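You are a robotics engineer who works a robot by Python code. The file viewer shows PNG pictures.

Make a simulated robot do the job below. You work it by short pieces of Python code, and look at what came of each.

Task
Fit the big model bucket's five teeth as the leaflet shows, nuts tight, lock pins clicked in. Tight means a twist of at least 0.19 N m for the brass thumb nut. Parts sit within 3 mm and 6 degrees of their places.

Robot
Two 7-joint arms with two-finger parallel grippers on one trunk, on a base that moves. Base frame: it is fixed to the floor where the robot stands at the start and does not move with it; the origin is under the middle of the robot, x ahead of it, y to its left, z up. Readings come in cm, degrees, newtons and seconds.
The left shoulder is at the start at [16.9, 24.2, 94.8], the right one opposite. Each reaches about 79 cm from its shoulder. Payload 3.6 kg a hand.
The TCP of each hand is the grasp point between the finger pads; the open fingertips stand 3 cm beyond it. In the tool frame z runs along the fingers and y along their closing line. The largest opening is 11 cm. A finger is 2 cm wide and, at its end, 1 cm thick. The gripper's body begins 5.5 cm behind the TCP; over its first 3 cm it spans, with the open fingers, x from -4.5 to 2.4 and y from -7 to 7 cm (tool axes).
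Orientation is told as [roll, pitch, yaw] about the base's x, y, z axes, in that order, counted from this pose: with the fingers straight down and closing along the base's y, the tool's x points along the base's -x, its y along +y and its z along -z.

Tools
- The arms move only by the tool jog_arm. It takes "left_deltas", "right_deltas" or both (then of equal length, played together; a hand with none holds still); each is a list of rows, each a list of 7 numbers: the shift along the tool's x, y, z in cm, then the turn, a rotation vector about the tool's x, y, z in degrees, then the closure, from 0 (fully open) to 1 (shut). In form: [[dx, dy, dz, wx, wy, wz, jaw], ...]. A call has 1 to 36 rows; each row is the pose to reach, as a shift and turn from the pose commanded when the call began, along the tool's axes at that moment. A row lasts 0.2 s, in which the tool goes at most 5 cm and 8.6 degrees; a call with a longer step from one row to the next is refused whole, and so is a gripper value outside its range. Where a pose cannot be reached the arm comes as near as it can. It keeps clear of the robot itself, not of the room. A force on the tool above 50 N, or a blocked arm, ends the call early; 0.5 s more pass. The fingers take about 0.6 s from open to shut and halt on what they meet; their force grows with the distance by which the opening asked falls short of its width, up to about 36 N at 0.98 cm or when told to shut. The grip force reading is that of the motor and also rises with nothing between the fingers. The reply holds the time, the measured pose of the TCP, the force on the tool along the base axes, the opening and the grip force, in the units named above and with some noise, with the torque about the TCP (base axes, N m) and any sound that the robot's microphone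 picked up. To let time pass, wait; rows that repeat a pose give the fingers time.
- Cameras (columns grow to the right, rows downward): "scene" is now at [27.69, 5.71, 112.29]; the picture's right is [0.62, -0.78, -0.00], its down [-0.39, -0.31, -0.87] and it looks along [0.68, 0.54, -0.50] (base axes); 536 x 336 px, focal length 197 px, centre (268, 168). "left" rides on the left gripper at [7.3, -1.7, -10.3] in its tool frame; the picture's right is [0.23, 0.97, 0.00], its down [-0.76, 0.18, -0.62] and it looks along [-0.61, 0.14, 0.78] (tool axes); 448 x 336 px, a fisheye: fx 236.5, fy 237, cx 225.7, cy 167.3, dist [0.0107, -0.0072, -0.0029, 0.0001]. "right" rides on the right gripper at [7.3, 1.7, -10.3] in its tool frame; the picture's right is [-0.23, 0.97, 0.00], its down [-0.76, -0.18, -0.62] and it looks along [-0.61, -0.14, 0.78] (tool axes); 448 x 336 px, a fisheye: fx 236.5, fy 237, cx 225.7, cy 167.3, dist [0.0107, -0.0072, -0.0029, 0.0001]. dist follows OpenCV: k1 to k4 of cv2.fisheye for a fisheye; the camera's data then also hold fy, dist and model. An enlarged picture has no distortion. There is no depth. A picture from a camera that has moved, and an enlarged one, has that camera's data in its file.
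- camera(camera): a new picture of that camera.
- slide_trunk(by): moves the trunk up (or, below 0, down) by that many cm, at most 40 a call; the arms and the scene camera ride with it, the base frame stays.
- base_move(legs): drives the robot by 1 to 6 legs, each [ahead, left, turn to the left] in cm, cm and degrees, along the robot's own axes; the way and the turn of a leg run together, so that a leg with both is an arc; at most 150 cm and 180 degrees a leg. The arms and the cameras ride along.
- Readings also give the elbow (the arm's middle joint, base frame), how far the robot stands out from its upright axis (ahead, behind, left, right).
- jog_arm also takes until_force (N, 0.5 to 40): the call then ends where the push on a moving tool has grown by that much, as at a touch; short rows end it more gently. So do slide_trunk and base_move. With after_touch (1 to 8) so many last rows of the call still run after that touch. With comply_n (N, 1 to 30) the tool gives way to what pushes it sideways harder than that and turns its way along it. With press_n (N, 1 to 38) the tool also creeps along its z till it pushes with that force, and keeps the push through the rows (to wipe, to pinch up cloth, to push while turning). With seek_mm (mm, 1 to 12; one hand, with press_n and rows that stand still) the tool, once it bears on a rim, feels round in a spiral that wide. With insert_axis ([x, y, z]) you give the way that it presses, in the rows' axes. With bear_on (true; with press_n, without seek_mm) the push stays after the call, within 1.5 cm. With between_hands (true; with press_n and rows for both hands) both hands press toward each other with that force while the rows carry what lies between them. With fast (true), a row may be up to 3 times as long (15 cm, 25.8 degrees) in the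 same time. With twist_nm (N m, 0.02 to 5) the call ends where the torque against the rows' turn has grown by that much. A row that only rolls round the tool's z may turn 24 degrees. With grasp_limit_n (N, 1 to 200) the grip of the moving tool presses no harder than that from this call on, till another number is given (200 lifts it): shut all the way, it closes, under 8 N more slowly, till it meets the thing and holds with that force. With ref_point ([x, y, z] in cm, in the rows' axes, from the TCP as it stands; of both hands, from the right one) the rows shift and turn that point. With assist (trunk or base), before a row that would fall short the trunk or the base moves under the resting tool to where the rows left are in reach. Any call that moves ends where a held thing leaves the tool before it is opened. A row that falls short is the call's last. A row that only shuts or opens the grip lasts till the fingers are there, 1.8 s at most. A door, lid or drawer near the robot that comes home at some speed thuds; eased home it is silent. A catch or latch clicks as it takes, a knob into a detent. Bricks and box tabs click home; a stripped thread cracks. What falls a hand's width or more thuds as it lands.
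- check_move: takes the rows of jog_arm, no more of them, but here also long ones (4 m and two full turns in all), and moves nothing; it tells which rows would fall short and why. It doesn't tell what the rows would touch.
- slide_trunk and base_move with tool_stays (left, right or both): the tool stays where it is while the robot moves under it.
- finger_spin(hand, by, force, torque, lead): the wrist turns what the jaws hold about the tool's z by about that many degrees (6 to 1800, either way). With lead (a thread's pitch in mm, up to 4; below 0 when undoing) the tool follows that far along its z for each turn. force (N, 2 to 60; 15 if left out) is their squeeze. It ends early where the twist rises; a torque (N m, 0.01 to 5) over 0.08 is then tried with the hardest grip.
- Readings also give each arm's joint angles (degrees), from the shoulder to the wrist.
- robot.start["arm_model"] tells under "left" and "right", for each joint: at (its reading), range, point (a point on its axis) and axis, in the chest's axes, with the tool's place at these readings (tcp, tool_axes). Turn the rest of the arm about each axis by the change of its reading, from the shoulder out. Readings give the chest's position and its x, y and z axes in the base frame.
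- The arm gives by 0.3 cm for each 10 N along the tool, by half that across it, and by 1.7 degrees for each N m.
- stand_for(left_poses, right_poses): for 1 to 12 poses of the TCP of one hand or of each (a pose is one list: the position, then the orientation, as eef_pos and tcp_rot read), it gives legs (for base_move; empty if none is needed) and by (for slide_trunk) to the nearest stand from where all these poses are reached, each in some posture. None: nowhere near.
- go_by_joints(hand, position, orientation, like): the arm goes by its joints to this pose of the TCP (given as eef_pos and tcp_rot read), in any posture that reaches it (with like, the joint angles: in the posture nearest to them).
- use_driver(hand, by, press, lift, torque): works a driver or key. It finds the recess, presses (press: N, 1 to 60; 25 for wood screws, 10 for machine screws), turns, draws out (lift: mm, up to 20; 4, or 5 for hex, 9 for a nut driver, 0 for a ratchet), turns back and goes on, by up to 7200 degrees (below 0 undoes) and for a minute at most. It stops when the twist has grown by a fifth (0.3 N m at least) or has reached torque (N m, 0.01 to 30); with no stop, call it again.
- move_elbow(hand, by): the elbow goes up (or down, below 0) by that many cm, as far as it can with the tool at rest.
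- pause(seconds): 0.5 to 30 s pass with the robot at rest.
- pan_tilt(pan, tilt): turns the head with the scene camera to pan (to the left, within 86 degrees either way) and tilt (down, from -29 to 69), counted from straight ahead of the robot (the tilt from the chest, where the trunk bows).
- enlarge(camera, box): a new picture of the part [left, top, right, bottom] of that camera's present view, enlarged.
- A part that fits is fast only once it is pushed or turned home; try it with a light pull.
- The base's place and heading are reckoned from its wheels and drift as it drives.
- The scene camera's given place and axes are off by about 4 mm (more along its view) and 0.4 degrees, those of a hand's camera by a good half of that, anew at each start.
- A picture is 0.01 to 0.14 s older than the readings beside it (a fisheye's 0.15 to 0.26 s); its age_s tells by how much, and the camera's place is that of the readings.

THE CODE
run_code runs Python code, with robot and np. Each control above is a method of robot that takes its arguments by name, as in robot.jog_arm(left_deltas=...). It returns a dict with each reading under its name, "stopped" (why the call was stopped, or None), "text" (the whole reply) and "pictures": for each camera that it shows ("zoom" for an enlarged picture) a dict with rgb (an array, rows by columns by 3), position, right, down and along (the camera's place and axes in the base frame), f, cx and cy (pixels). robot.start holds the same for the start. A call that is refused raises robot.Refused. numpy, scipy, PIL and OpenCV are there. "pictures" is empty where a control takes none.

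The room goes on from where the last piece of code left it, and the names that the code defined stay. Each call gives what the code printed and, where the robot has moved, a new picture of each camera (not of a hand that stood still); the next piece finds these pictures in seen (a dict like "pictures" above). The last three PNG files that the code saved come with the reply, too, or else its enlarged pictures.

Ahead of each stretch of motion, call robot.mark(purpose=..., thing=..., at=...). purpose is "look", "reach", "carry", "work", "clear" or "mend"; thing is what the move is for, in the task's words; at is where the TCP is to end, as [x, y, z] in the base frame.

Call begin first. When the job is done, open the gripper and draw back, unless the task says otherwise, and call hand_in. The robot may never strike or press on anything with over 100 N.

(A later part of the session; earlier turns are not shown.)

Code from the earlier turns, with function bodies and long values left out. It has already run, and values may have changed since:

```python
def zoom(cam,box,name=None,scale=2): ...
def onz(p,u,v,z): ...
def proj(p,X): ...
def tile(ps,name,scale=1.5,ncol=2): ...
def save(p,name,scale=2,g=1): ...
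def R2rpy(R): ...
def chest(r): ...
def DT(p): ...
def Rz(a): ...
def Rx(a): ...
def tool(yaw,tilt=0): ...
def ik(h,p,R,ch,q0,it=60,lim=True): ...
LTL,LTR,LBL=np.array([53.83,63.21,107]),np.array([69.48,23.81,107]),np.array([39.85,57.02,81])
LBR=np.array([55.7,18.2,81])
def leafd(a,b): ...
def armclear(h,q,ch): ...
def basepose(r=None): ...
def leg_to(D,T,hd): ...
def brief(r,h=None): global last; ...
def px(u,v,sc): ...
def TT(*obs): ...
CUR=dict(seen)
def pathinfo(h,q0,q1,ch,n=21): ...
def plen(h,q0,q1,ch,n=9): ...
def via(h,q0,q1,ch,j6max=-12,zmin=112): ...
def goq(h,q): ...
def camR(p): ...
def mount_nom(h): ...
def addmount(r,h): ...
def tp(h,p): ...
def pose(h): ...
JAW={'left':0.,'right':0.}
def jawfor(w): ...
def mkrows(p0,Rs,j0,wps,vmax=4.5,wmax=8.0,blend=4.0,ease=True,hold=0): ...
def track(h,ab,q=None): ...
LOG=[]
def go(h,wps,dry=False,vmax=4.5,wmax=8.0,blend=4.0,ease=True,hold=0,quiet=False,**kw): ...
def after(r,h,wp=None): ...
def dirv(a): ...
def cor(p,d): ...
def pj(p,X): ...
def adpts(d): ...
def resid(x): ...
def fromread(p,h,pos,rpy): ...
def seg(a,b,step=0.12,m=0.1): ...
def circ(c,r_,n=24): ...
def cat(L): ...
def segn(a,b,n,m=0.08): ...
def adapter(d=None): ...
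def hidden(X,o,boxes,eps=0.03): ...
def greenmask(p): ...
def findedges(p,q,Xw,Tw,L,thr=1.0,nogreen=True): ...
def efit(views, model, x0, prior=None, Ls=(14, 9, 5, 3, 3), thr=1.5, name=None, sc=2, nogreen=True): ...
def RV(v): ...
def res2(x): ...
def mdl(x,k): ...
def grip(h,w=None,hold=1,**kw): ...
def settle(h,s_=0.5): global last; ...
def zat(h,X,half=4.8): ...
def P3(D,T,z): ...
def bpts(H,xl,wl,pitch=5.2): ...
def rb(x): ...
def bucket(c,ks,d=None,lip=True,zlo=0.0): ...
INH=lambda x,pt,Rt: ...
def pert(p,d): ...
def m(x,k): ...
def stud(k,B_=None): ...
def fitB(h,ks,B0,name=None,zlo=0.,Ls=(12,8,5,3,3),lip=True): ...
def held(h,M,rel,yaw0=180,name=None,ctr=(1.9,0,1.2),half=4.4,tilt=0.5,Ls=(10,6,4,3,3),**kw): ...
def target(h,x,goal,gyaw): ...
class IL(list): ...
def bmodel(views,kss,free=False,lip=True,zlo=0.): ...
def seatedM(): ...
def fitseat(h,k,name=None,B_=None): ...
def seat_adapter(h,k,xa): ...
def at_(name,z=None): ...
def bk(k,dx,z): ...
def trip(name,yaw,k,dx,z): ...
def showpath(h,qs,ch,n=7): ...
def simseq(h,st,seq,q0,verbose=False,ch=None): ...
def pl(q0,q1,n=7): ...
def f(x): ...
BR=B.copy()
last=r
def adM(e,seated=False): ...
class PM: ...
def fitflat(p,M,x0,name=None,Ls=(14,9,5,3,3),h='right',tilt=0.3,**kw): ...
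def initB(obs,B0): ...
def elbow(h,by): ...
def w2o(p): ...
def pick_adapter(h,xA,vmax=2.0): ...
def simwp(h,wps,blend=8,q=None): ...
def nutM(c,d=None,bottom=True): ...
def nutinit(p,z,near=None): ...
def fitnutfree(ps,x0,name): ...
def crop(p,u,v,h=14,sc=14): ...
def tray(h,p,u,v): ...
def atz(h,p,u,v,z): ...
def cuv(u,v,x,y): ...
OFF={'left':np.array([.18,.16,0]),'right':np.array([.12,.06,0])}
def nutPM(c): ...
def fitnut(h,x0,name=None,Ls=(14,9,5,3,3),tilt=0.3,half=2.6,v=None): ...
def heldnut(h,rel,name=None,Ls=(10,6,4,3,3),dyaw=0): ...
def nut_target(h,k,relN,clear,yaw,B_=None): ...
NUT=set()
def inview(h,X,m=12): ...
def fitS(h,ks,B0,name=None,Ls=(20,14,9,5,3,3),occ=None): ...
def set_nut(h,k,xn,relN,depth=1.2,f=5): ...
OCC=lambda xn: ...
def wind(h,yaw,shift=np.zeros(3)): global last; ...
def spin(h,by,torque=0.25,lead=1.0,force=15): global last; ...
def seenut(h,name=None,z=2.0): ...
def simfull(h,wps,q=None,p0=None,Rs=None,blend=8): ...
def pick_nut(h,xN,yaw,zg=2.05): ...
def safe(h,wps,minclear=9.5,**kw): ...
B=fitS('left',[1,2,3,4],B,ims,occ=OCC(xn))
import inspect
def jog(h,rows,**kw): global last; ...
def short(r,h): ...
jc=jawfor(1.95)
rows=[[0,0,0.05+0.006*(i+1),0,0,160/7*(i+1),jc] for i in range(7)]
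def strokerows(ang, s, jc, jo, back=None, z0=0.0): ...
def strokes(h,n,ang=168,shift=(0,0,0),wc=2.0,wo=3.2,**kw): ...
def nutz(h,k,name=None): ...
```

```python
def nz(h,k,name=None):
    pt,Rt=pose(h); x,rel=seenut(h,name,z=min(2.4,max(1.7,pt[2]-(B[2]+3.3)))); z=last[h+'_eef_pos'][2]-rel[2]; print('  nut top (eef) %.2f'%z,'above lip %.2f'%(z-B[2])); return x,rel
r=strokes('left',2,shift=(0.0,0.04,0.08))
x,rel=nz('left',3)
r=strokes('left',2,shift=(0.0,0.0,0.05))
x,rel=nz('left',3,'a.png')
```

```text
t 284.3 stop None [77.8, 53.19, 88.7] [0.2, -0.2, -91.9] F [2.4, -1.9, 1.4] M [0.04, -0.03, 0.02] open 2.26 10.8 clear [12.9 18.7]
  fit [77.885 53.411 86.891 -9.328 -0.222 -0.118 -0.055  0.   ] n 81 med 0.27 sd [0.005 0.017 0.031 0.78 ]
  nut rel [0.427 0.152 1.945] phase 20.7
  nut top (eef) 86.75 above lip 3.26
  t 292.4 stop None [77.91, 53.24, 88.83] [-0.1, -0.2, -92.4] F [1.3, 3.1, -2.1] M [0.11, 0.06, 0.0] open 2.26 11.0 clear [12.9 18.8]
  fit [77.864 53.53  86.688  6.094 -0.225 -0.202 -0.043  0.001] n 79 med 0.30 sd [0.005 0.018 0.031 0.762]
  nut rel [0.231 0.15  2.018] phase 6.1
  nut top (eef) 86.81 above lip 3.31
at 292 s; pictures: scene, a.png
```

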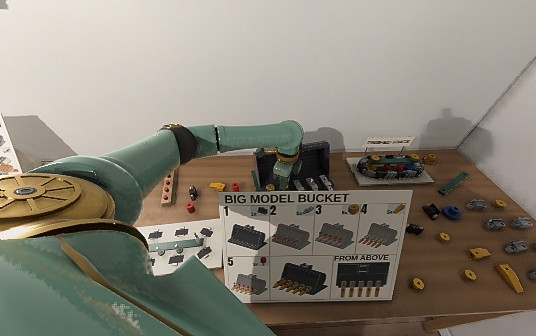

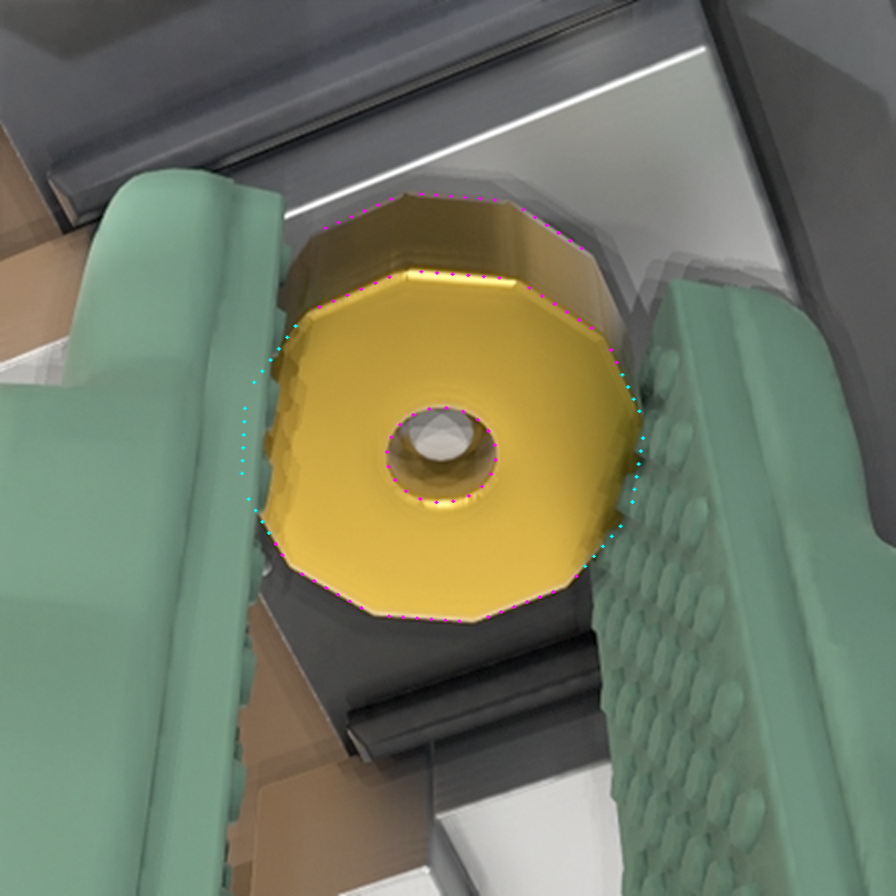

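```python
def stroke1(h,ang=168,shift=(0,0,0),wc=2.0,wo=3.2,tw=0.09,back=None):
    pt,Rt=pose(h); s=Rt.T@np.array(shift,float); jc,jo=jawfor(wc),jawfor(wo); back=ang if back is None else back
    n=int(np.ceil(back/24)); m=int(np.ceil(ang/24)); lead=0.1*ang/360
    rows=[[0,0,0,0,0,0,jo]]+[[*(s*(i+1)/n),0,0,-back*(i+1)/n,jo] for i in range(n)]+[[*s,0,0,-back,jc]]
    r=jog(h,rows); assert r['stopped'] is None,r['stopped']
    r=jog(h,[[0,0,lead*(i+1)/m,0,0,ang*(i+1)/m,jc] for i in range(m)],twist_nm=tw); JAW[h]=jc; short(r,h); return r
for i in range(3):
    r=stroke1('left',shift=(0,0,0.0 if i else -0.0))
    if r['stopped']: break
x,rel=nz('left',3,'a.png')
```

```text
t 296.7 stop None [77.87, 53.41, 88.8] [-0.1, 0.2, -92.1] F [0.3, 3.4, 1.8] M [0.03, -0.07, 0.02] open 2.36 14.8 clear [12.7 18.7]
  t 301.4 stop None [77.9, 53.23, 88.79] [0.0, -0.2, -92.1] F [-1.3, 1.6, -0.1] M [0.0, 0.07, 0.04] open 2.39 16.9 clear [12.9 18.8]
  t 304.8 stop stopped in row 3 (left hand): the torque grew by the amount asked; the commanded pose is now the measured one [77.91, 53.07, 88.64] [0.2, 0.0, 55.4] F [-0.8, -0.6, 1.7] M [0.0, 0.0, -0.06] open 2.29 9.5 clear [13.7 18.7]
  >> stopped in row 3 (left hand): the torque grew by the amount asked; the commanded pose is now the measured one
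  fit [77.665 53.006 86.677 -7.398  0.186  0.032 -0.003  0.005] n 83 med 0.10 sd [0.006 0.016 0.029 0.66 ]
  nut rel [0.189 0.159 2.057] phase 22.6
  nut top (eef) 86.58 above lip 3.08
at 305 s; pictures: scene, left, a.png
```

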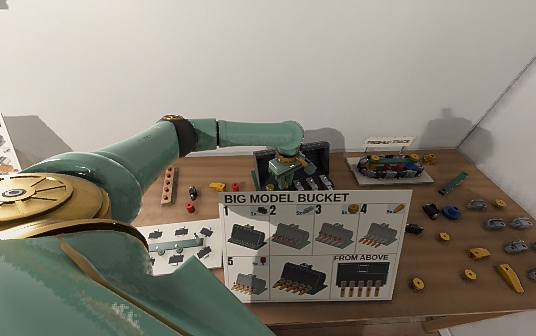

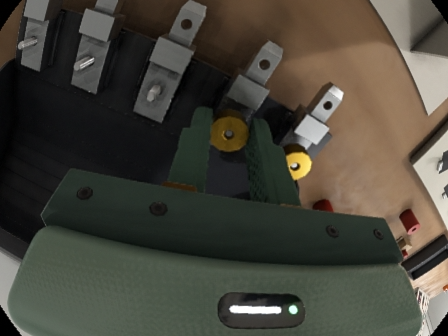

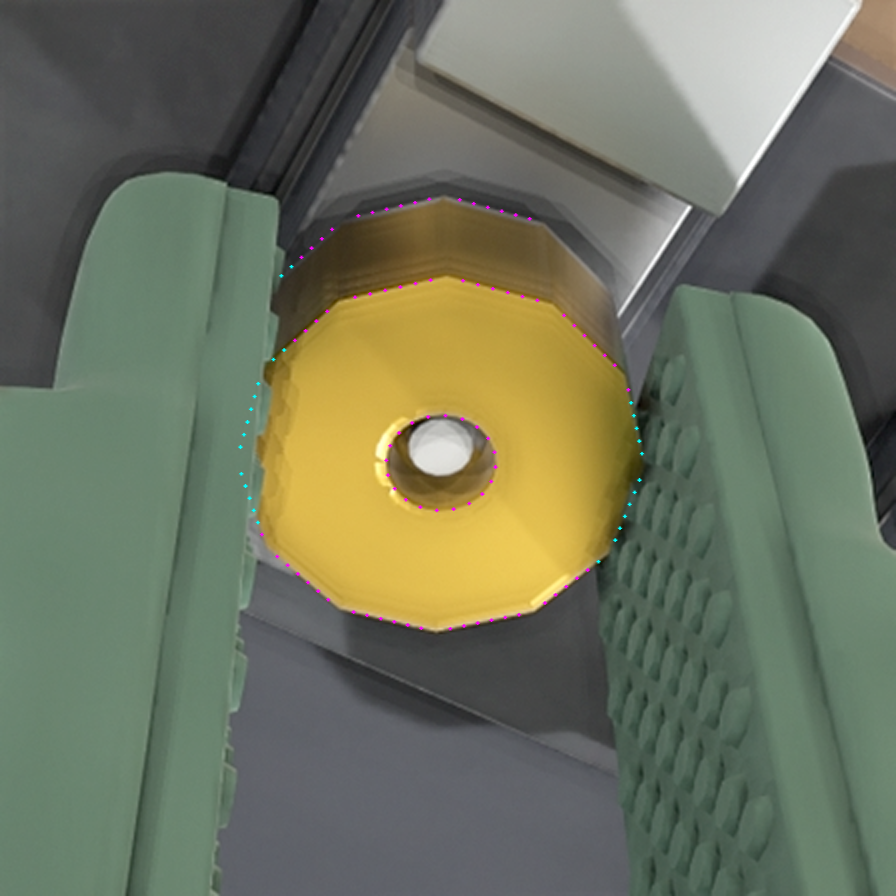

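```python
def tighten(h,step=1.0,n=30,tw=0.27):
    r=jog(h,[[0,0,0,0,0,0,1.0]]); 
    y0=r[h+'_tcp_rot'][2]; print('  M0',r[h+'_ft_torque'])
    r=jog(h,[[0,0,0,0,0,step*(i+1),1.0] for i in range(n)],twist_nm=tw); JAW[h]=1.0; short(r,h); print('  turned',y0-r[h+'_tcp_rot'][2]); return r
r=tighten('left')
```

```text
M0 [-0.07, 0.07, 0.06]
  t 309.1 stop stopped in row 8 (left hand): the torque grew by the amount asked; the commanded pose is now the measured one [77.89, 53.06, 88.63] [0.2, -0.1, 49.0] F [-1.3, 2.2, 0.8] M [0.07, -0.08, 0.01] open 2.23 35.0 clear [13.6 18.6]
  >> stopped in row 8 (left hand): the torque grew by the amount asked; the commanded pose is now the measured one
  turned 6.399999999999999
at 309 s; pictures: scene, left
```

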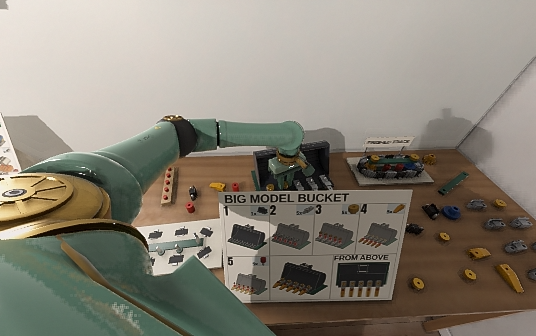

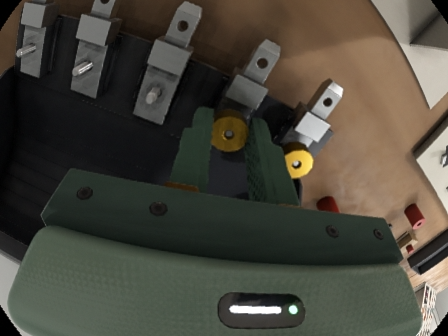

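```python
NUT.add(3)
for h_,p_,R_,t_ in LOG: print(h_[0],t_,p_.round(1),np.round(DT(p_),1),R2rpy(R_).round())
```

```text
r 21.6 [71.4  5.9 88.5] [ 11.5 -24.3] [ -0.   0. 152.]
r 24.8 [71.8  5.9 83.5] [ 11.9 -24.5] [  1.  -0. 152.]
r 25.6 [71.8  5.9 83.5] [ 11.9 -24.5] [  1.  -0. 152.]
r 27.0 [72.5 11.3 87.6] [ 14.8 -19.9] [  0.  -0. 170.]
r 28.7 [72.7 11.5 83.9] [ 15.1 -19.8] [  0.   0. 170.]
r 29.5 [72.7 11.5 83.9] [ 15.1 -19.8] [ -0.   0. 170.]
r 34.0 [82.4 42.5 95. ] [36.9  4.3] [ 0. -0. 35.]
r 35.6 [81.9 42.4 91.2] [36.3  4.4] [ 0. -0. 34.]
r 38.4 [81.7 42.4 87.5] [36.2  4.6] [-0. -0. 34.]
r 39.8 [81.8 42.5 87.5] [36.3  4.5] [-0.  0. 34.]
r 44.3 [85.8 12.3 87.3] [ 27.3 -24.6] [  0.  -0. 162.]
r 45.7 [86.3 12.4 83.8] [ 27.8 -24.6] [  0.  -0. 161.]
r 46.5 [86.3 12.4 83.7] [ 27.8 -24.6] [  0.  -0. 162.]
r 51.0 [84.6 38.2 91.4] [37.  -0.5] [ 0. -0. 34.]
r 54.4 [85.  38.1 87.4] [37.3 -0.8] [-0.  0. 34.]
r 55.1 [84.8 37.9 87.3] [37.1 -0.8] [-0.  0. 34.]
r 58.2 [ 74.9  -0.1 100.2] [ 12.2 -31.2] [ 0. -0. 35.]
l 72.2 [64.8 74.  87.2] [33.9 40.3] [ -0.   0. 107.]
l 73.6 [65.1 74.2 83.8] [34.3 40.4] [ -0.  -0. 107.]
l 74.4 [65.1 74.2 83.8] [34.3 40.3] [ -0.  -0. 107.]
l 77.5 [79.3 48.4 93.5] [36.5 11. ] [-0.  0. 35.]
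l 78.9 [79.5 48.4 93.6] [36.6 10.9] [-0.  0. 35.]
l 79.9 [78.9 47.6 90.9] [35.7 10.5] [ 0.  0. 35.]
l 83.0 [78.9 47.7 87.4] [35.8 10.5] [ 0. -0. 36.]
l 83.5 [79.  47.6 87.4] [35.8 10.5] [ 0. -0. 36.]
l 86.6 [79.7 86.2 87.6] [52.5 45.2] [-0.  0. 42.]
l 88.2 [79.6 86.4 83.8] [52.5 45.4] [-0.  0. 43.]
l 88.9 [79.6 86.4 83.7] [52.5 45.4] [-0.  0. 43.]
l 91.7 [75.8 52.1 91. ] [34.8 15.8] [ 0. -0. 36.]
l 94.9 [76.  51.8 87.4] [34.9 15.4] [ 0. -0. 36.]
l 95.4 [76.1 51.7 87.4] [34.9 15.4] [ 0. -0. 36.]
l 98.7 [ 52.4  92.3 101.8] [30.3 62.1] [-0.  0. 50.]
l 106.5 [ 31.6 105.   83.7] [16.7 82.3] [ -0.   0. -10.]
l 107.3 [ 31.6 105.   83.7] [16.7 82.3] [ -0.   0. -10.]
l 110.8 [70.7 78.6 94.5] [41.2 42.1] [ 0.  0. 28.]
l 112.7 [70.6 78.6 94.5] [41.2 42.1] [ 0.  0. 28.]
l 114.5 [72.9 56.1 90.9] [33.9 20.7] [-0.  0. 36.]
l 117.2 [72.7 55.9 87.3] [33.6 20.6] [ 0. -1. 36.]
l 118.2 [72.7 55.9 87.3] [33.6 20.6] [ 0. -1. 36.]
l 120.7 [84.3 81.1 87.3] [54.7 38.7] [-0.  1. 27.]
l 122.1 [84.1 81.4 83.7] [54.6 39. ] [ 0. -0. 27.]
l 122.9 [84.2 81.4 83.7] [54.6 38.9] [ 0. -0. 27.]
l 125.7 [74.6 57.7 91.3] [36.1 21.4] [ 0.  0. 68.]
l 128.9 [74.6 57.3 89.2] [35.9 21. ] [-0.  0. 68.]
l 130.0 [74.8 57.4 88.9] [36.1 21.1] [-0.  0. 68.]
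l 147.6 [74.8 57.3 88.9] [36. 21.] [   0.    0. -112.]
l 239.3 [74.9 57.2 88.6] [36.1 20.9] [  0.  -0. 136.]
l 241.7 [74.8 57.3 88.6] [36. 21.] [  0.  -0. 134.]
l 242.2 [74.8 57.3 88.6] [36.  20.9] [  0.  -0. 134.]
l 248.2 [27.2 91.5 87.2] [ 7.  71.8] [  0.  -0. -39.]
l 249.6 [27.2 91.5 84. ] [ 7.  71.9] [ -0.  -0. -39.]
l 250.1 [27.  91.7 83.7] [ 6.9 72.2] [ -0.  -0. -39.]
l 250.9 [26.8 91.7 83.7] [ 6.8 72.2] [ -0.   0. -39.]
l 254.9 [70.5 78.5 94.5] [41. 42.] [ 0.  0. 45.]
l 256.4 [70.5 78.4 94.5] [41. 42.] [ 0.  0. 45.]
l 258.4 [77.9 53.3 91.1] [37.2 16. ] [ 0. -0. 68.]
l 261.6 [77.6 52.9 89. ] [36.8 15.8] [-0. -0. 68.]
l 263.6 [77.6 52.9 89. ] [36.8 15.8] [-0. -0. 68.]
at 309 s; pictures: none, as the robot has not moved
```

```python
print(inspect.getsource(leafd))
for n in ['LTL','LTR','LBL','LBR']: p=globals()[n]; print(n,p,DT(p))
nrm=np.cross(LTL-LTR,LBR-LTR); nrm/=np.linalg.norm(nrm); print(nrm)
for k in range(5):
    s=stud(k); print(k,np.round(DT(s),1),[round(float(leafd(s-dirv(B[3])*d+[0,0,z],s-dirv(B[3])*d+[0,0,z+.01])),1) for d,z in ((8+7.3,13.3),(13.3,1),(8,20),(8,26))])
tile([zoom('scene',[240,110,350,200])['rgb'],],'a.png') if False else None
z=zoom('scene',[240,110,350,200])
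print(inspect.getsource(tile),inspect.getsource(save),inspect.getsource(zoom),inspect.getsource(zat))
```

```text
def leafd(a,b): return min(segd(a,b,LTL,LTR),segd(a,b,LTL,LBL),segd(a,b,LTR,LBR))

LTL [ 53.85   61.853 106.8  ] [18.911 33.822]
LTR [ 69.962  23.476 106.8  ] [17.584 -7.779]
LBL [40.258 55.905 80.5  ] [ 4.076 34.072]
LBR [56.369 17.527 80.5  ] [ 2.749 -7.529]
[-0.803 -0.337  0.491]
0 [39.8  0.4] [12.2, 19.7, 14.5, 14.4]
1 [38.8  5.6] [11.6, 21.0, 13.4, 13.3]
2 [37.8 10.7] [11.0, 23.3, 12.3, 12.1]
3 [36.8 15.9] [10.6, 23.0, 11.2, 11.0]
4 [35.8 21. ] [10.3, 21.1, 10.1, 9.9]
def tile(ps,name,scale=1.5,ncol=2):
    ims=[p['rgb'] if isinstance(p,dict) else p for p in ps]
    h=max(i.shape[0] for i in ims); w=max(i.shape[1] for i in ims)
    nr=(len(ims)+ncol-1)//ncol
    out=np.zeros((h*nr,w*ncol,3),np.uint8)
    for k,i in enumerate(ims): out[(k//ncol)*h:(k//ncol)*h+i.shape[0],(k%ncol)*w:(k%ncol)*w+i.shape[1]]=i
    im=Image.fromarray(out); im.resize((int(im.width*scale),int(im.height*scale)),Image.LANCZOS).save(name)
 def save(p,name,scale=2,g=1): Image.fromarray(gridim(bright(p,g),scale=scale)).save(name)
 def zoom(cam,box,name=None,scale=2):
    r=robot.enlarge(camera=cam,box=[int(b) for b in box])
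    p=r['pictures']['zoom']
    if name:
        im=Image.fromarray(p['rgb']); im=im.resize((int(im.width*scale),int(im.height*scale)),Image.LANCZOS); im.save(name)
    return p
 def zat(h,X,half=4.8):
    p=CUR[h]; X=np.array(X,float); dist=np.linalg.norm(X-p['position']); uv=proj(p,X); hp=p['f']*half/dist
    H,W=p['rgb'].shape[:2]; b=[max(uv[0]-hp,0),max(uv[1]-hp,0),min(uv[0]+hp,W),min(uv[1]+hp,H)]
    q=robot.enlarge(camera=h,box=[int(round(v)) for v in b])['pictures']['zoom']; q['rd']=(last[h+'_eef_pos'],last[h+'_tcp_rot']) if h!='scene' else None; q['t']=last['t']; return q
at 309 s; pictures: 623_zoom.png
```

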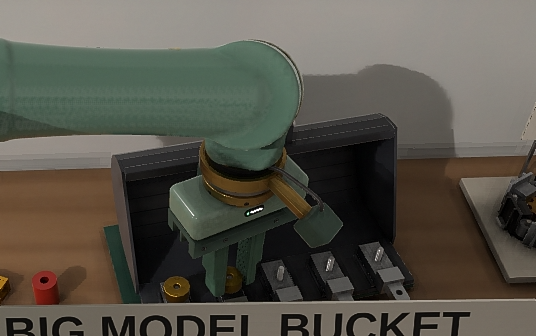

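```python
pt,Rt=pose('left'); jo=jawfor(4.25)
pk=np.array([71.0,76.0,94.5])
robot.mark(purpose='clear',thing='brass thumb nut',at=list(pk))
wps=[(pt+[0,0,0.0],Rt,jawfor(3.4)),(pt+[0,0,6.0],Rt,jo),(pk,tool(-80),jo)]
go('left',wps,dry=True)
```

```text
  plan: rows 20 min clear [13.5 18.7] min margin 36 q end [ 56.  82. -65. 103. 109. -91. -16.]
   every row is in reach
at 309 s; pictures: scene
```

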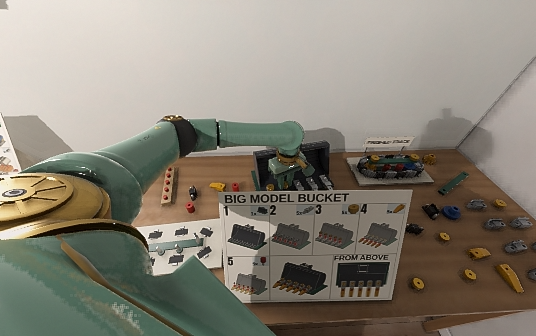

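```python
pt,Rt=pose('left')
Bn=fitS('left',[1,2,3],B,'a.png',Ls=(14,9,5,3,3))
def leave(h,jo,wps,minclear=9.5,**kw):
    p0,Rs=pose(h); w2=[(w[0],w[1],w[2] if len(w)>2 else jo) for w in wps]
    kk={k:v for k,v in kw.items() if k in ('vmax','wmax','blend','ease')}
    rows,ab=mkrows(p0,Rs,jo,w2,**kk); rows=[[0,0,0,0,0,0,jo]]+rows
    q=np.array(last[h+'_joint angles']); ch=chest(last); cl=[]
    for p,R in ab: q,ok=ik(h,p,R,ch,q); cl.append(armclear(h,q,ch))
    txt=robot.check_move(**{h+'_deltas':rows})['text']; print('  plan',len(rows),'rows, clear',np.min(cl,0).round(1),'q end',q.round(),txt)
    assert 'every row is in reach' in txt and np.min(cl,0)[0]>minclear
    r=robot.jog_arm(**{h+'_deltas':rows}); JAW[h]=rows[-1][6]; after(r,h,w2[-1]); return r
r=leave('left',jawfor(3.4),[(pt+[0,0,6.0],Rt,jo),(pk,tool(-80),jo)],blend=2.5)
```

```text
stations [1, 2, 3] [80.708 48.759 83.56  35.545  0.168 -0.21 ] n 536 med 0.12 sd [0.013 0.006 0.016 0.1  ] offs [-0.04  0.07  0.08  0.04  0.04  0.37  0.03 -0.06  0.2 ]
  plan 20 rows, clear [14.4 18.7] q end [ 56.  82. -65. 103. 109. -91. -16.] every row is in reach
t 313.7 stopped None
  left [70.6, 76.14, 94.36] [0.1, -0.3, -79.8] F [0.6, 0.4, 0.3] M [0.05, -0.02, 0.0] open 4.22 0.0 
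   q [55.1, 82.8, -65.1, 103.3, 108.4, -90.4, -16.5] elbow [46.5, 90.41, 120.41] clear [22.7 22. ]
  >> left joints allow a turn about the tool's z of: [150.0, -190.0]
   exact [70.67  75.991 94.287] [  0.135  -0.178 -79.766] err [-0.33  -0.009 -0.213] [-0.152 -0.164  0.235]
at 314 s; pictures: scene, left, a.png
```

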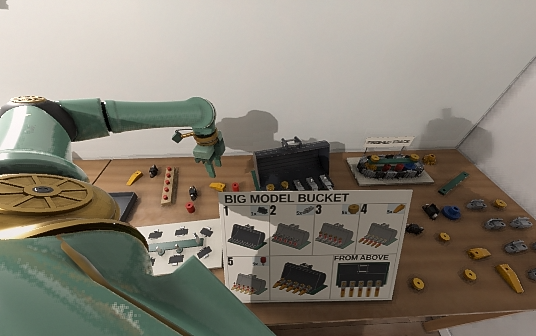

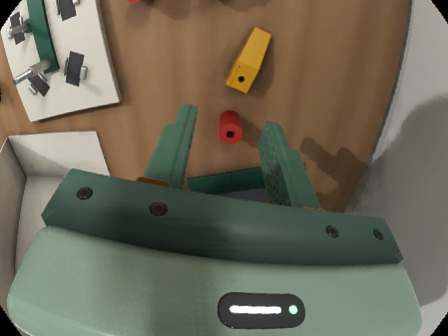

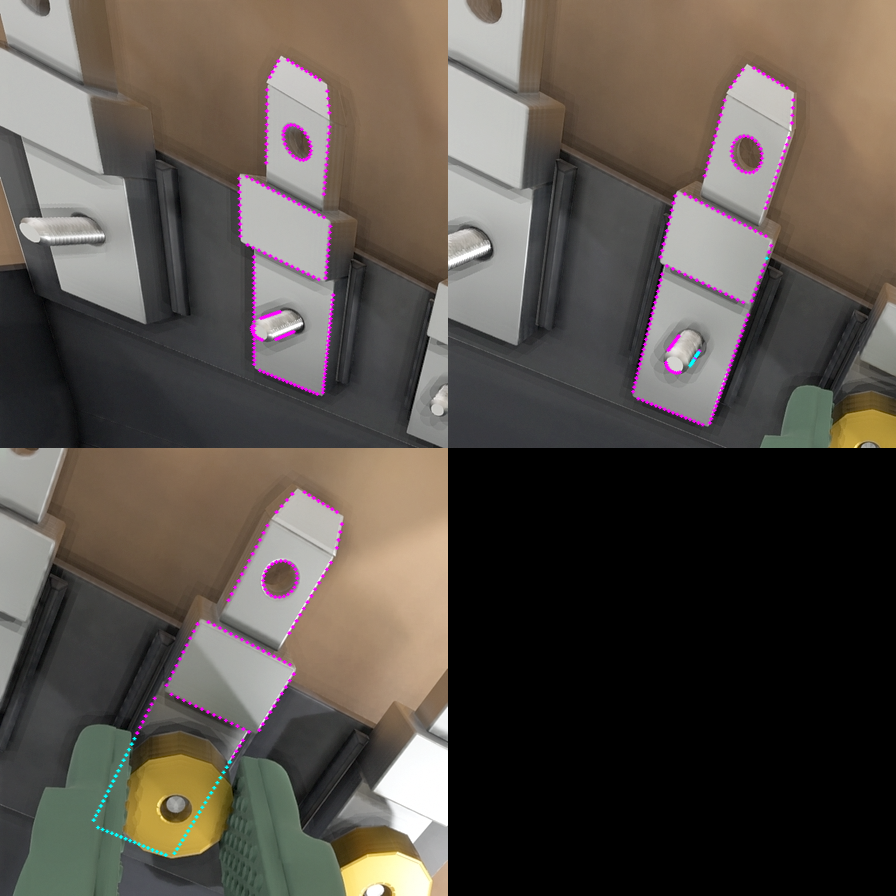

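```python
T3a=zat('left',[73,79.5,81],5.5)
BL=Bn.copy(); LEAF_L=[x.copy() for x in (LTL,LTR,LBL,LBR)]; baseL=basepose()
leg=leg_to(-20.5,20,20); print(leg)
robot.mark(purpose='reach',thing='brass thumb nut',at=[74.9,-0.1,100.2])
r=robot.slide_trunk(by=6.3); brief(r)
r=robot.base_move(legs=[leg]); brief(r); print(r['robot x, y, heading'],r['chest position'])
r=robot.pan_tilt(pan=-30,tilt=45); last=r
```

```text
[1.7, -9.36, 60.9]
t 315.1 stopped None
  left [70.96, 76.13, 100.63] [0.0, -0.1, -79.6] F [0.0, -0.4, -0.2] M [-0.01, 0.01, -0.02] open 4.22 0.1 
   q [42.4, 78.7, -50.9, 100.0, 108.4, -96.2, -15.4] elbow [45.94, 90.3, 125.09] clear [25.3 22.1]
  right [16.87, -19.74, 99.82] [0.0, 0.2, -25.4] F [0.9, -0.4, 0.4] M [0.0, 0.0, 0.02] open 4.25 0.0 
   q [23.0, 121.4, -80.8, 112.7, 119.0, -34.0, 0.2] elbow [6.01, -9.27, 143.12] clear [56.  57.8]
t 318.2 stopped None
  left [19.86, 94.1, 100.78] [0.1, -0.2, -20.5] F [-0.2, 0.0, 0.2] M [0.0, 0.0, -0.03] open 4.22 0.1 
   q [42.5, 78.7, -50.9, 100.0, 108.4, -96.2, -15.4] elbow [-5.06, 79.96, 125.44] clear [48.7 45. ]
  right [74.2, -1.47, 99.9] [0.2, 0.1, 33.9] F [-0.1, 0.9, 0.4] M [0.0, -0.05, 0.0] open 4.25 0.1 
   q [23.0, 121.5, -80.7, 112.7, 119.0, -34.1, 0.4] elbow [59.36, -5.33, 143.42] clear [28.4 24.9]
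[23.84, 32.39, 43.0] [25.63, 34.2, 130.64]
at 320 s; pictures: scene, right, left, 637_zoom.png
```

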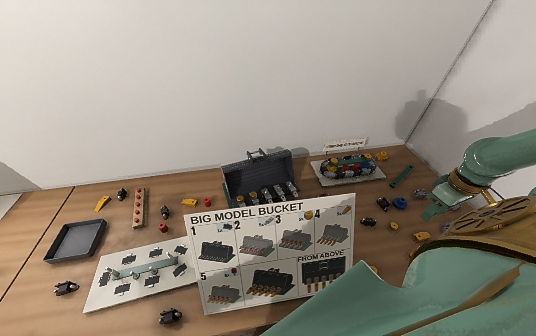

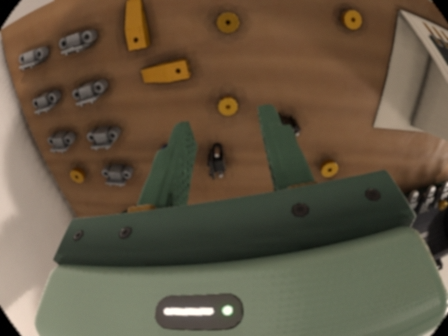

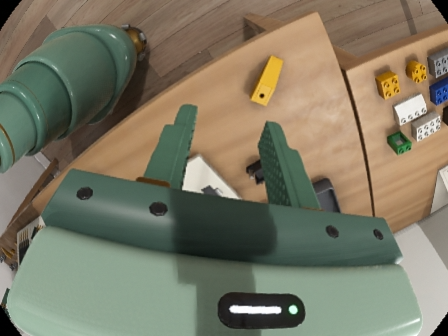

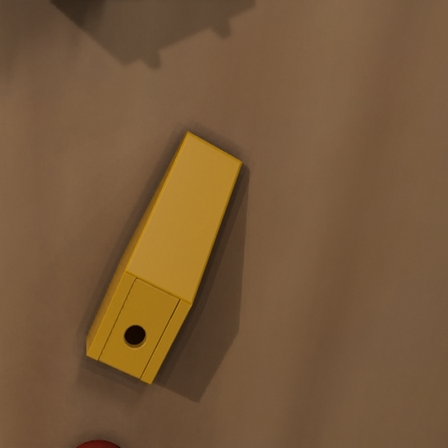

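```python
CUR['scene']=robot.camera(camera='scene')['pictures']['scene']; pose('right')
za=zoom('scene',[180,140,370,260]); save(za,'a.png',scale=2)
zb=zoom('scene',[215,165,310,225]); save(zb,'b.png',scale=2,g=1.5)
save(CUR['right'],'c.png',scale=2)
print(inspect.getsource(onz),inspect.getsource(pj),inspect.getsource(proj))
```

```text
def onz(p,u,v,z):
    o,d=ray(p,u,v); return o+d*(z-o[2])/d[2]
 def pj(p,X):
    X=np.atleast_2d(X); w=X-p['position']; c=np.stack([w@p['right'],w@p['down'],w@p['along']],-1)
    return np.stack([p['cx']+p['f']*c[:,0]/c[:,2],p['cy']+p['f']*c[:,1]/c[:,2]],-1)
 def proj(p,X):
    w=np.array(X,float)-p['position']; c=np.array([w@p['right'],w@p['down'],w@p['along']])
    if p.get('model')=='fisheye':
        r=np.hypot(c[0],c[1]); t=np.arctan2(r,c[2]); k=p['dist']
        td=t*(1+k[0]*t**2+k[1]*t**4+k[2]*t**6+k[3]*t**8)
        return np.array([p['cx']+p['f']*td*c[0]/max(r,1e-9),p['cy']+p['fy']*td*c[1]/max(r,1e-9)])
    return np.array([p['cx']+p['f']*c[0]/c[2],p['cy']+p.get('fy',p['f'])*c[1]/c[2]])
at 320 s; pictures: a.png, b.png, c.png
```

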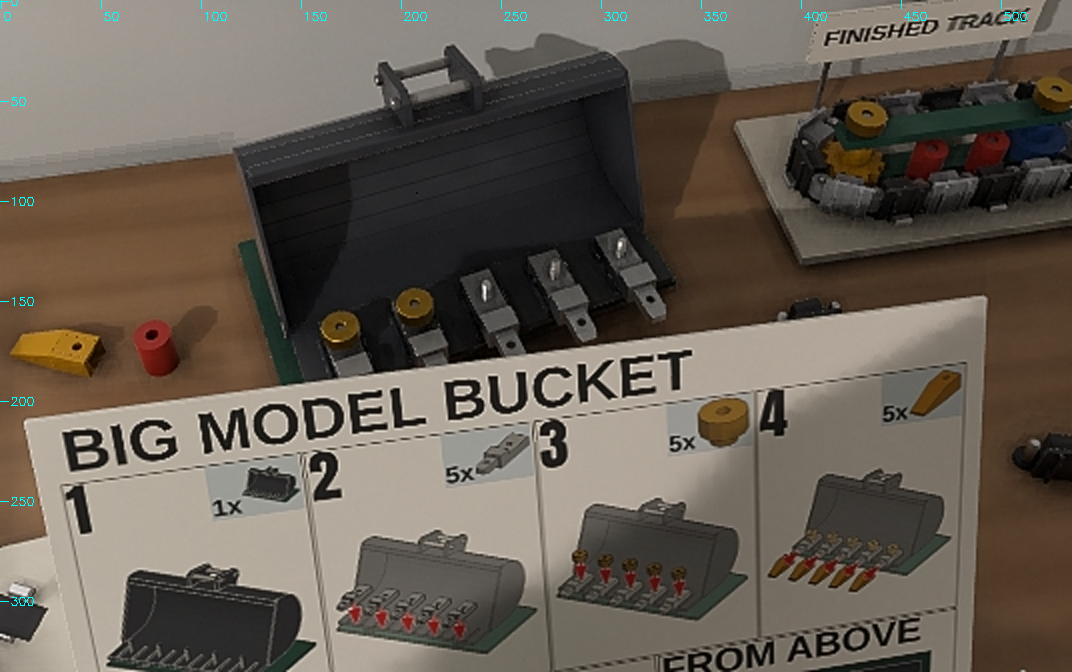

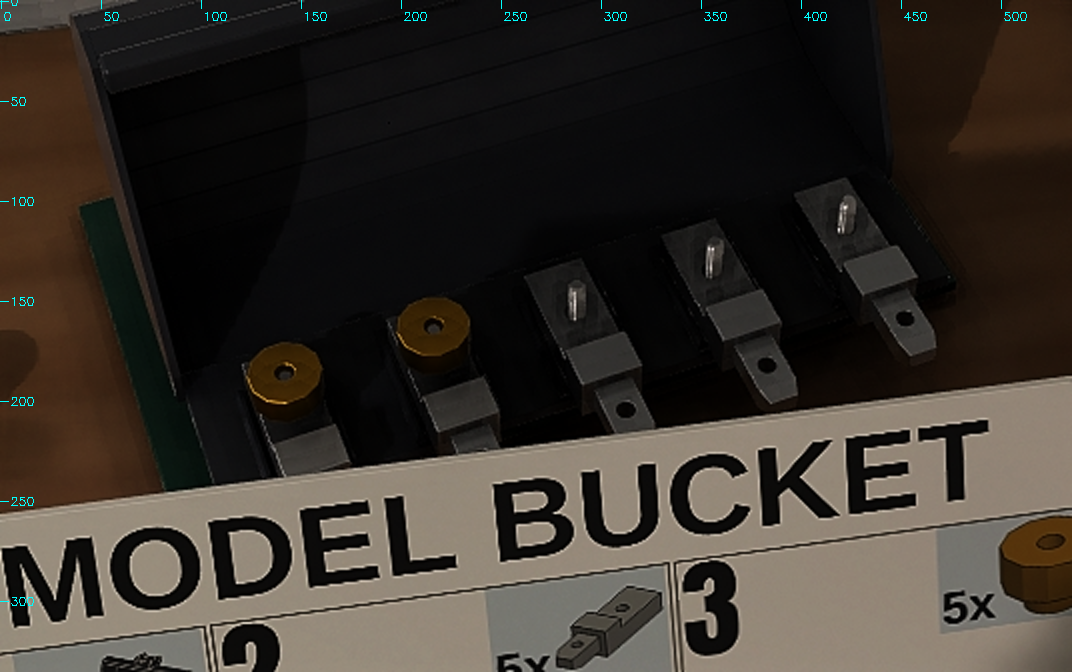

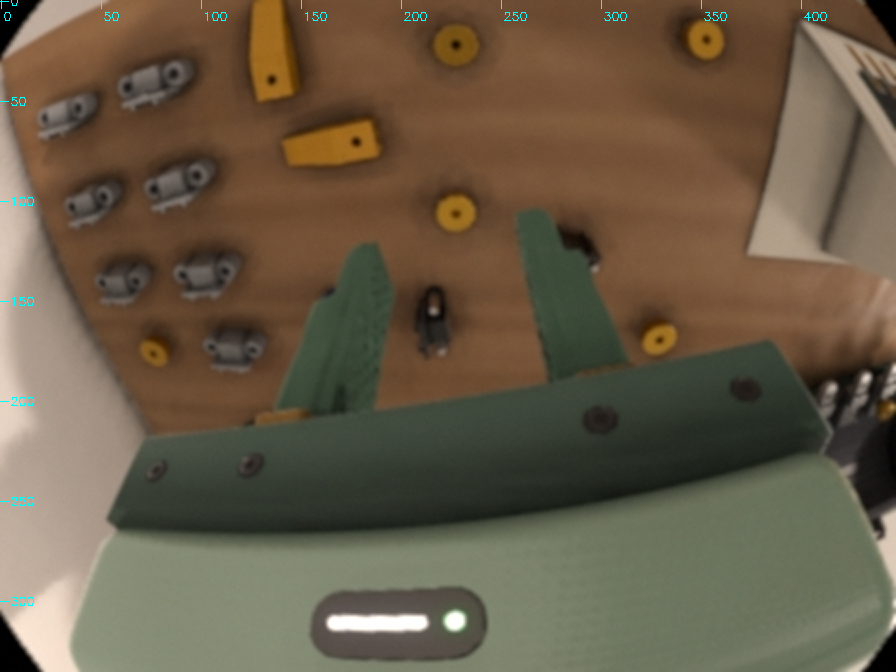

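```python
def setleaf(a,b):
    global LTL,LTR,LBL,LBR
    d0=LTR-LTL; d1=b-a; th=np.degrees(np.arctan2(d1[1],d1[0])-np.arctan2(d0[1],d0[0])); c0=(LTL+LTR)/2; c1=(a+b)/2; c1[2]=c0[2]
    LTL,LTR,LBL,LBR=[c1+Rz(th)@(x-c0) for x in (LTL,LTR,LBL,LBR)]; print('leaflet',LTL,LTR,'width',np.linalg.norm(d1),'turned',th)
setleaf(onz(za,12,210,106.8),onz(za,493,148,106.8))
tips=[onz(zb,*uv,83.55+2.77) for uv in ((424,100),(358,121),(288.5,143),(217,163),(142,187))]
print(np.array(tips))
c=np.mean(tips,0); d=tips[4]-tips[0]; B=np.r_[c[:2],83.55,np.degrees(np.arctan2(d[1],d[0]))-90]; print(B,np.linalg.norm(d)/4,BR)
NP=[onz(CUR['right'],*uv,81.8) for uv in ((353,20),(228,22),(228,106))]; print(NP)
XN=[]
ims=[]
for i,n_ in enumerate(NP):
    v=zat('right',n_,2.6); best_=None
    for ph in (0,10,20):
        x0_=np.r_[n_,ph]; M=nutPM(Rz(-ph)@(v['position']-x0_[:3]))
        x,info=efit([(v,v)],lambda x,k:(*M.f(x[6:]),RV([x[4],x[5],0])@Rz(x[3]),x[:3]),np.r_[x0_,0,0,0,0],prior=lambda x:np.r_[x[4:6]/0.3,x[6:]/[.01,.02]],Ls=(30,20,14,9,5,3,3))
        if best_ is None or info['med']/info['n']<best_[0]: best_=(info['med']/info['n'],x)
    XN.append(best_[1]); print(best_[1][:4]); ims.append(v)
tile(ims,'a.png',scale=0.8,ncol=3)
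```

```text
leaflet [ 54.375  61.431 106.8  ] [ 69.707  22.736 106.8  ] width 41.70807301140268 turned -1.158353952570255
[[87.271 40.034 86.32 ]
 [84.317 44.267 86.32 ]
 [81.325 48.571 86.32 ]
 [78.571 52.901 86.32 ]
 [75.54  57.218 86.32 ]]
[81.405 48.598 83.55  34.321] 5.201434626375115 [80.84  48.159 83.641 34.303]
[array([61.376, 10.216, 81.8  ]), array([68.591, -3.443, 81.8  ]), array([78.69 ,  0.369, 81.8  ])]
[61.421 10.024 82.224  2.983]
[68.65  -3.431 82.123  5.367]
[78.699  0.372 82.155 -8.862]
at 320 s; pictures: a.png
```

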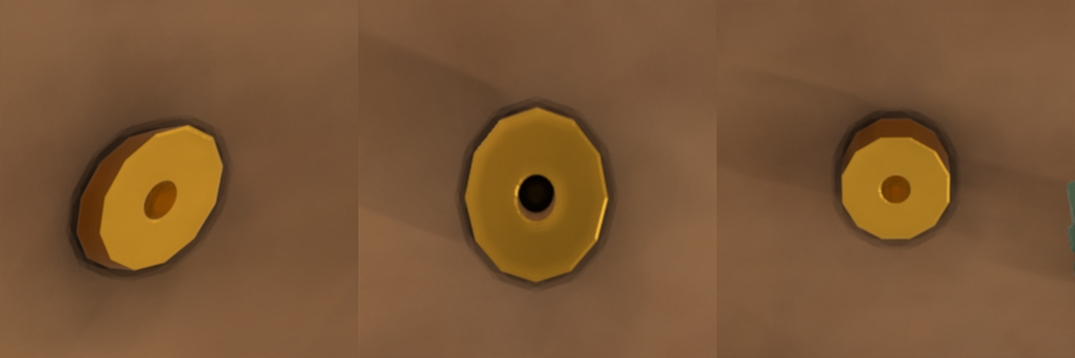

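```python
h='right'
xN=XN[2].copy(); xN[2]=81.85; yaw=111.0; Rg=tool(yaw)
gp=xN[:3]-Rg@(OFF[h]+[0,0,2.05]); hv=gp+[0,0,3.5]
robot.mark(purpose='reach',thing='brass thumb nut',at=list(gp.round(1)))
r=safe(h,[(hv,Rg,jawfor(4.25))])
settle(h); xN=fitnut(h,xN,'a.png',Ls=(30,20,14,9,5,3,3))
```

```text
plan 11 rows, clear [24. 24.] q end [ 31.  97. -87.  92. 107. -35. -69.] every row is in reach
t 322.6 stopped None
  right [78.89, 0.62, 87.38] [0.2, -0.3, 111.0] F [0.4, -0.2, 0.5] M [-0.04, 0.0, -0.03] open 4.25 0.1 
   q [29.7, 96.3, -86.1, 91.2, 108.9, -35.4, -69.7] elbow [64.55, -5.14, 130.91] clear [24.1 24.1]
  >> right joints allow a turn about the tool's z of: [240.0, -100.0]
   exact [78.916  0.716 87.445] [  0.183  -0.314 110.951] err [0.204 0.211 0.045] [ 0.228  0.283 -0.048]
  fit [79.196  0.351 82.008 -8.72  -0.053  0.118  0.001  0.001] n 109 med 0.09 sd [0.002 0.011 0.024 0.506]
at 323 s; pictures: scene, right, a.png
```

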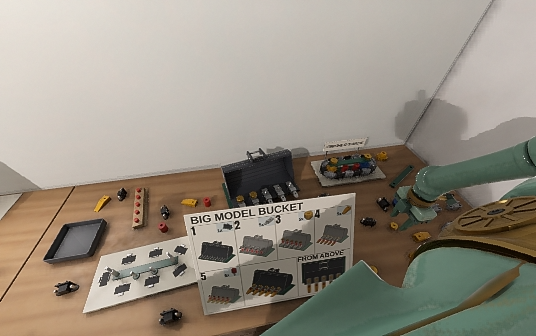

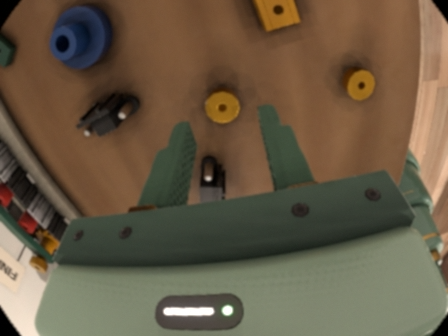

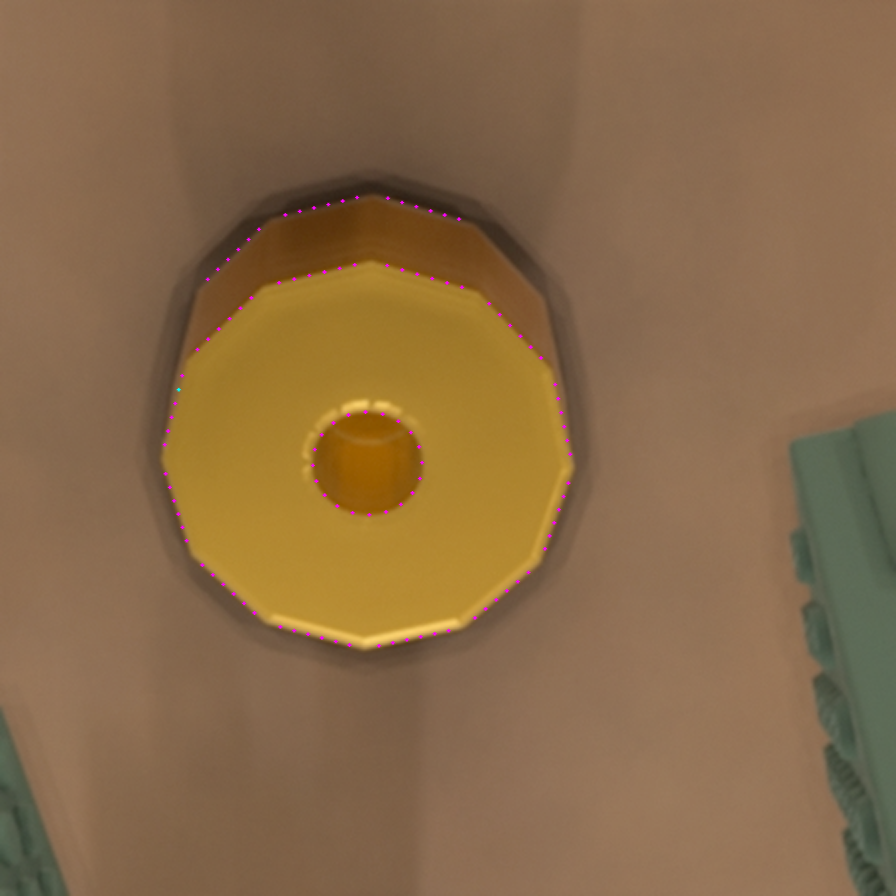

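```python
xn,relN=pick_nut(h,xN,111.0,zg=1.9)
```

```text
t 324.1 stopped None
  right [79.17, 0.42, 83.66] [-0.2, 0.3, 111.4] F [0.6, 0.4, -1.0] M [0.01, 0.04, 0.03] open 4.25 0.2 
   q [28.1, 90.6, -87.4, 85.2, 107.6, -31.7, -71.3] elbow [65.64, -4.19, 128.18] clear [24.2 24.2]
  >> right joints allow a turn about the tool's z of: [240.0, -100.0]
   exact [79.15   0.463 83.847] [ -0.366   0.345 111.427] err [-0.06  -0.022 -0.061] [-0.189 -0.466  0.428]
  fit [79.279  0.299 82.002 -8.669 -0.024  0.048  0.004 -0.001] n 109 med 0.09 sd [0.002 0.012 0.021 0.527]
  before grip [ 0.188 -0.049  1.847]
t 324.8 stopped None
  right [79.2, 0.43, 83.63] [-0.1, 0.3, 111.4] F [-0.1, 0.3, 0.6] M [0.01, 0.01, -0.03] open 2.22 36.2 
   q [28.1, 90.5, -87.4, 85.1, 107.6, -31.8, -71.3] elbow [65.64, -4.28, 127.85] clear [24.2 24.2]
  >> right joints allow a turn about the tool's z of: [240.0, -100.0]
   exact [79.183  0.47  83.825] [ -0.371   0.363 111.413]
  fit [79.206  0.261 81.962 29.796 -0.033  0.107  0.001 -0.001] n 85 med 0.07 sd [0.004 0.017 0.029 0.631]
  nut rel [0.191 0.067 1.864] phase 29.8
at 325 s; pictures: scene, right, b.png, c.png
```

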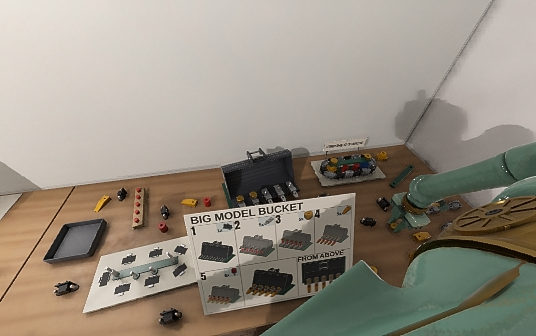

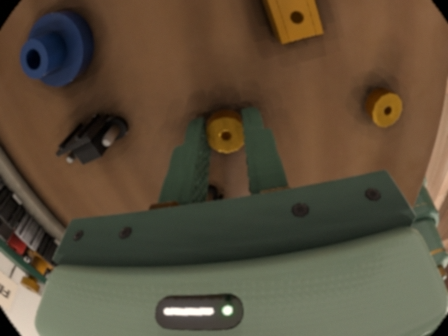

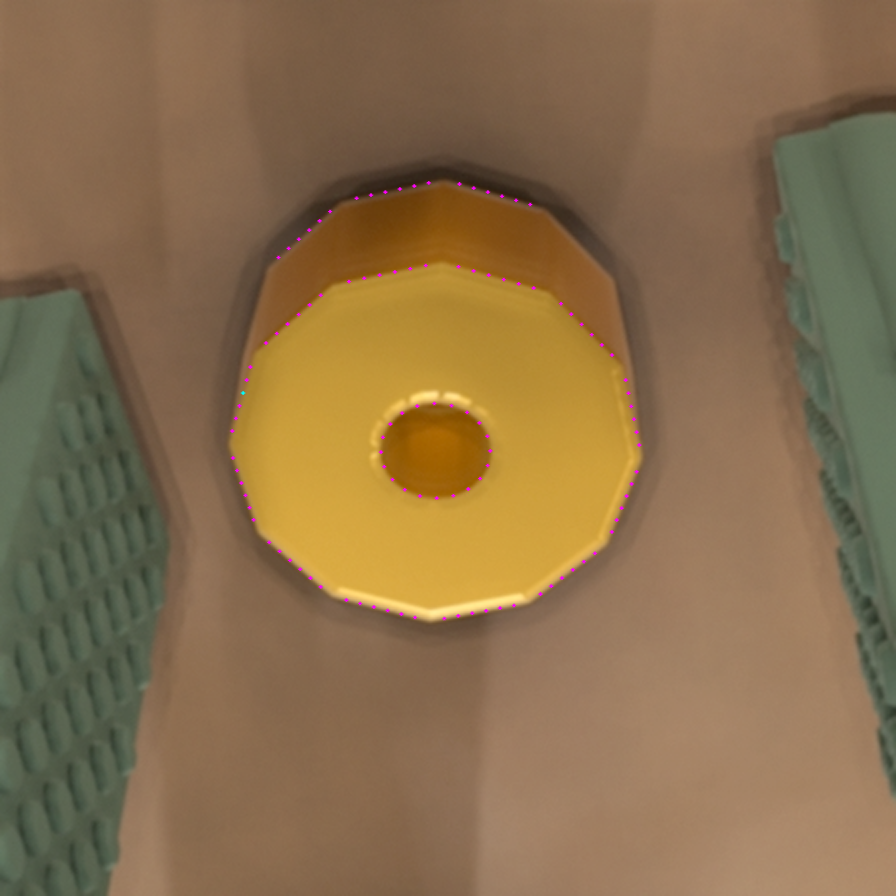

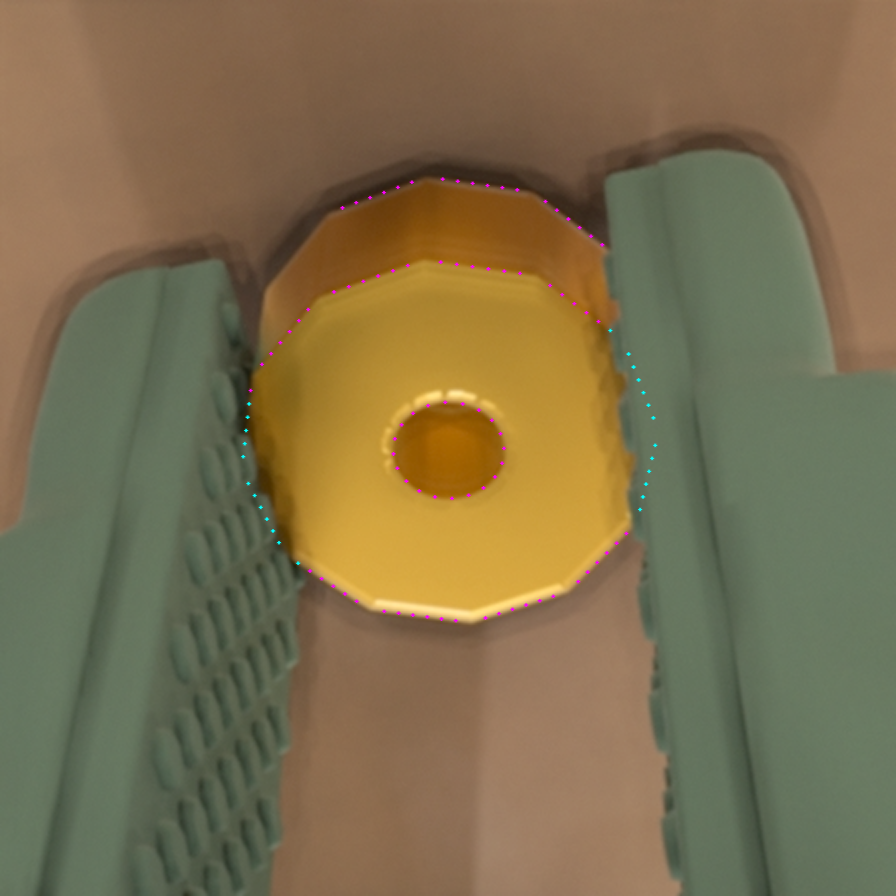

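```python
pt,Rt=pose(h); t1=nut_target(h,2,relN,1.3,112.0)
robot.mark(purpose='carry',thing='brass thumb nut',at=list(t1[0].round(1)))
wps=[(pt+[0,0,6],Rt),(P3(33,-13,94),t1[1]),(t1[0]+[0,0,1.8],t1[1]),t1]
go(h,wps,dry=True,blend=3)
print(t1[0],DT(t1[0]))
for y in (120,80,35,-10,-50):
    q,ok=ik(h,nut_target(h,2,relN,-1.6,y)[0],tool(y),chest(last),np.array([50,60,-70,60,100,-60,y*-1+60.]))
    print(y,q.round(),ok,np.round(armclear(h,q,chest(last)),1))
```

```text
plan: rows 14 min clear [ 9.3 15.1] min margin 46 q end [ 60.  34. -69.  69.  94. -97.  -9.]
   every row is in reach
[81.395 48.801 91.284] [38.522 10.488]
120 [ 63.  33. -79.  64.  95. -87. -21.] True [ 9.7 20.4]
80 [ 63.  33. -79.  64.  95. -87.  19.] True [ 9.7 20.6]
35 [ 63.  33. -79.  64.  95. -87.  64.] True [ 9.7 20.6]
-10 [ 63.  34. -79.  64.  95. -87. 109.] True [ 9.7 20.5]
-50 [ 63.  34. -79.  65.  95. -87. 149.] True [ 9.7 20.4]
at 325 s; pictures: scene
```

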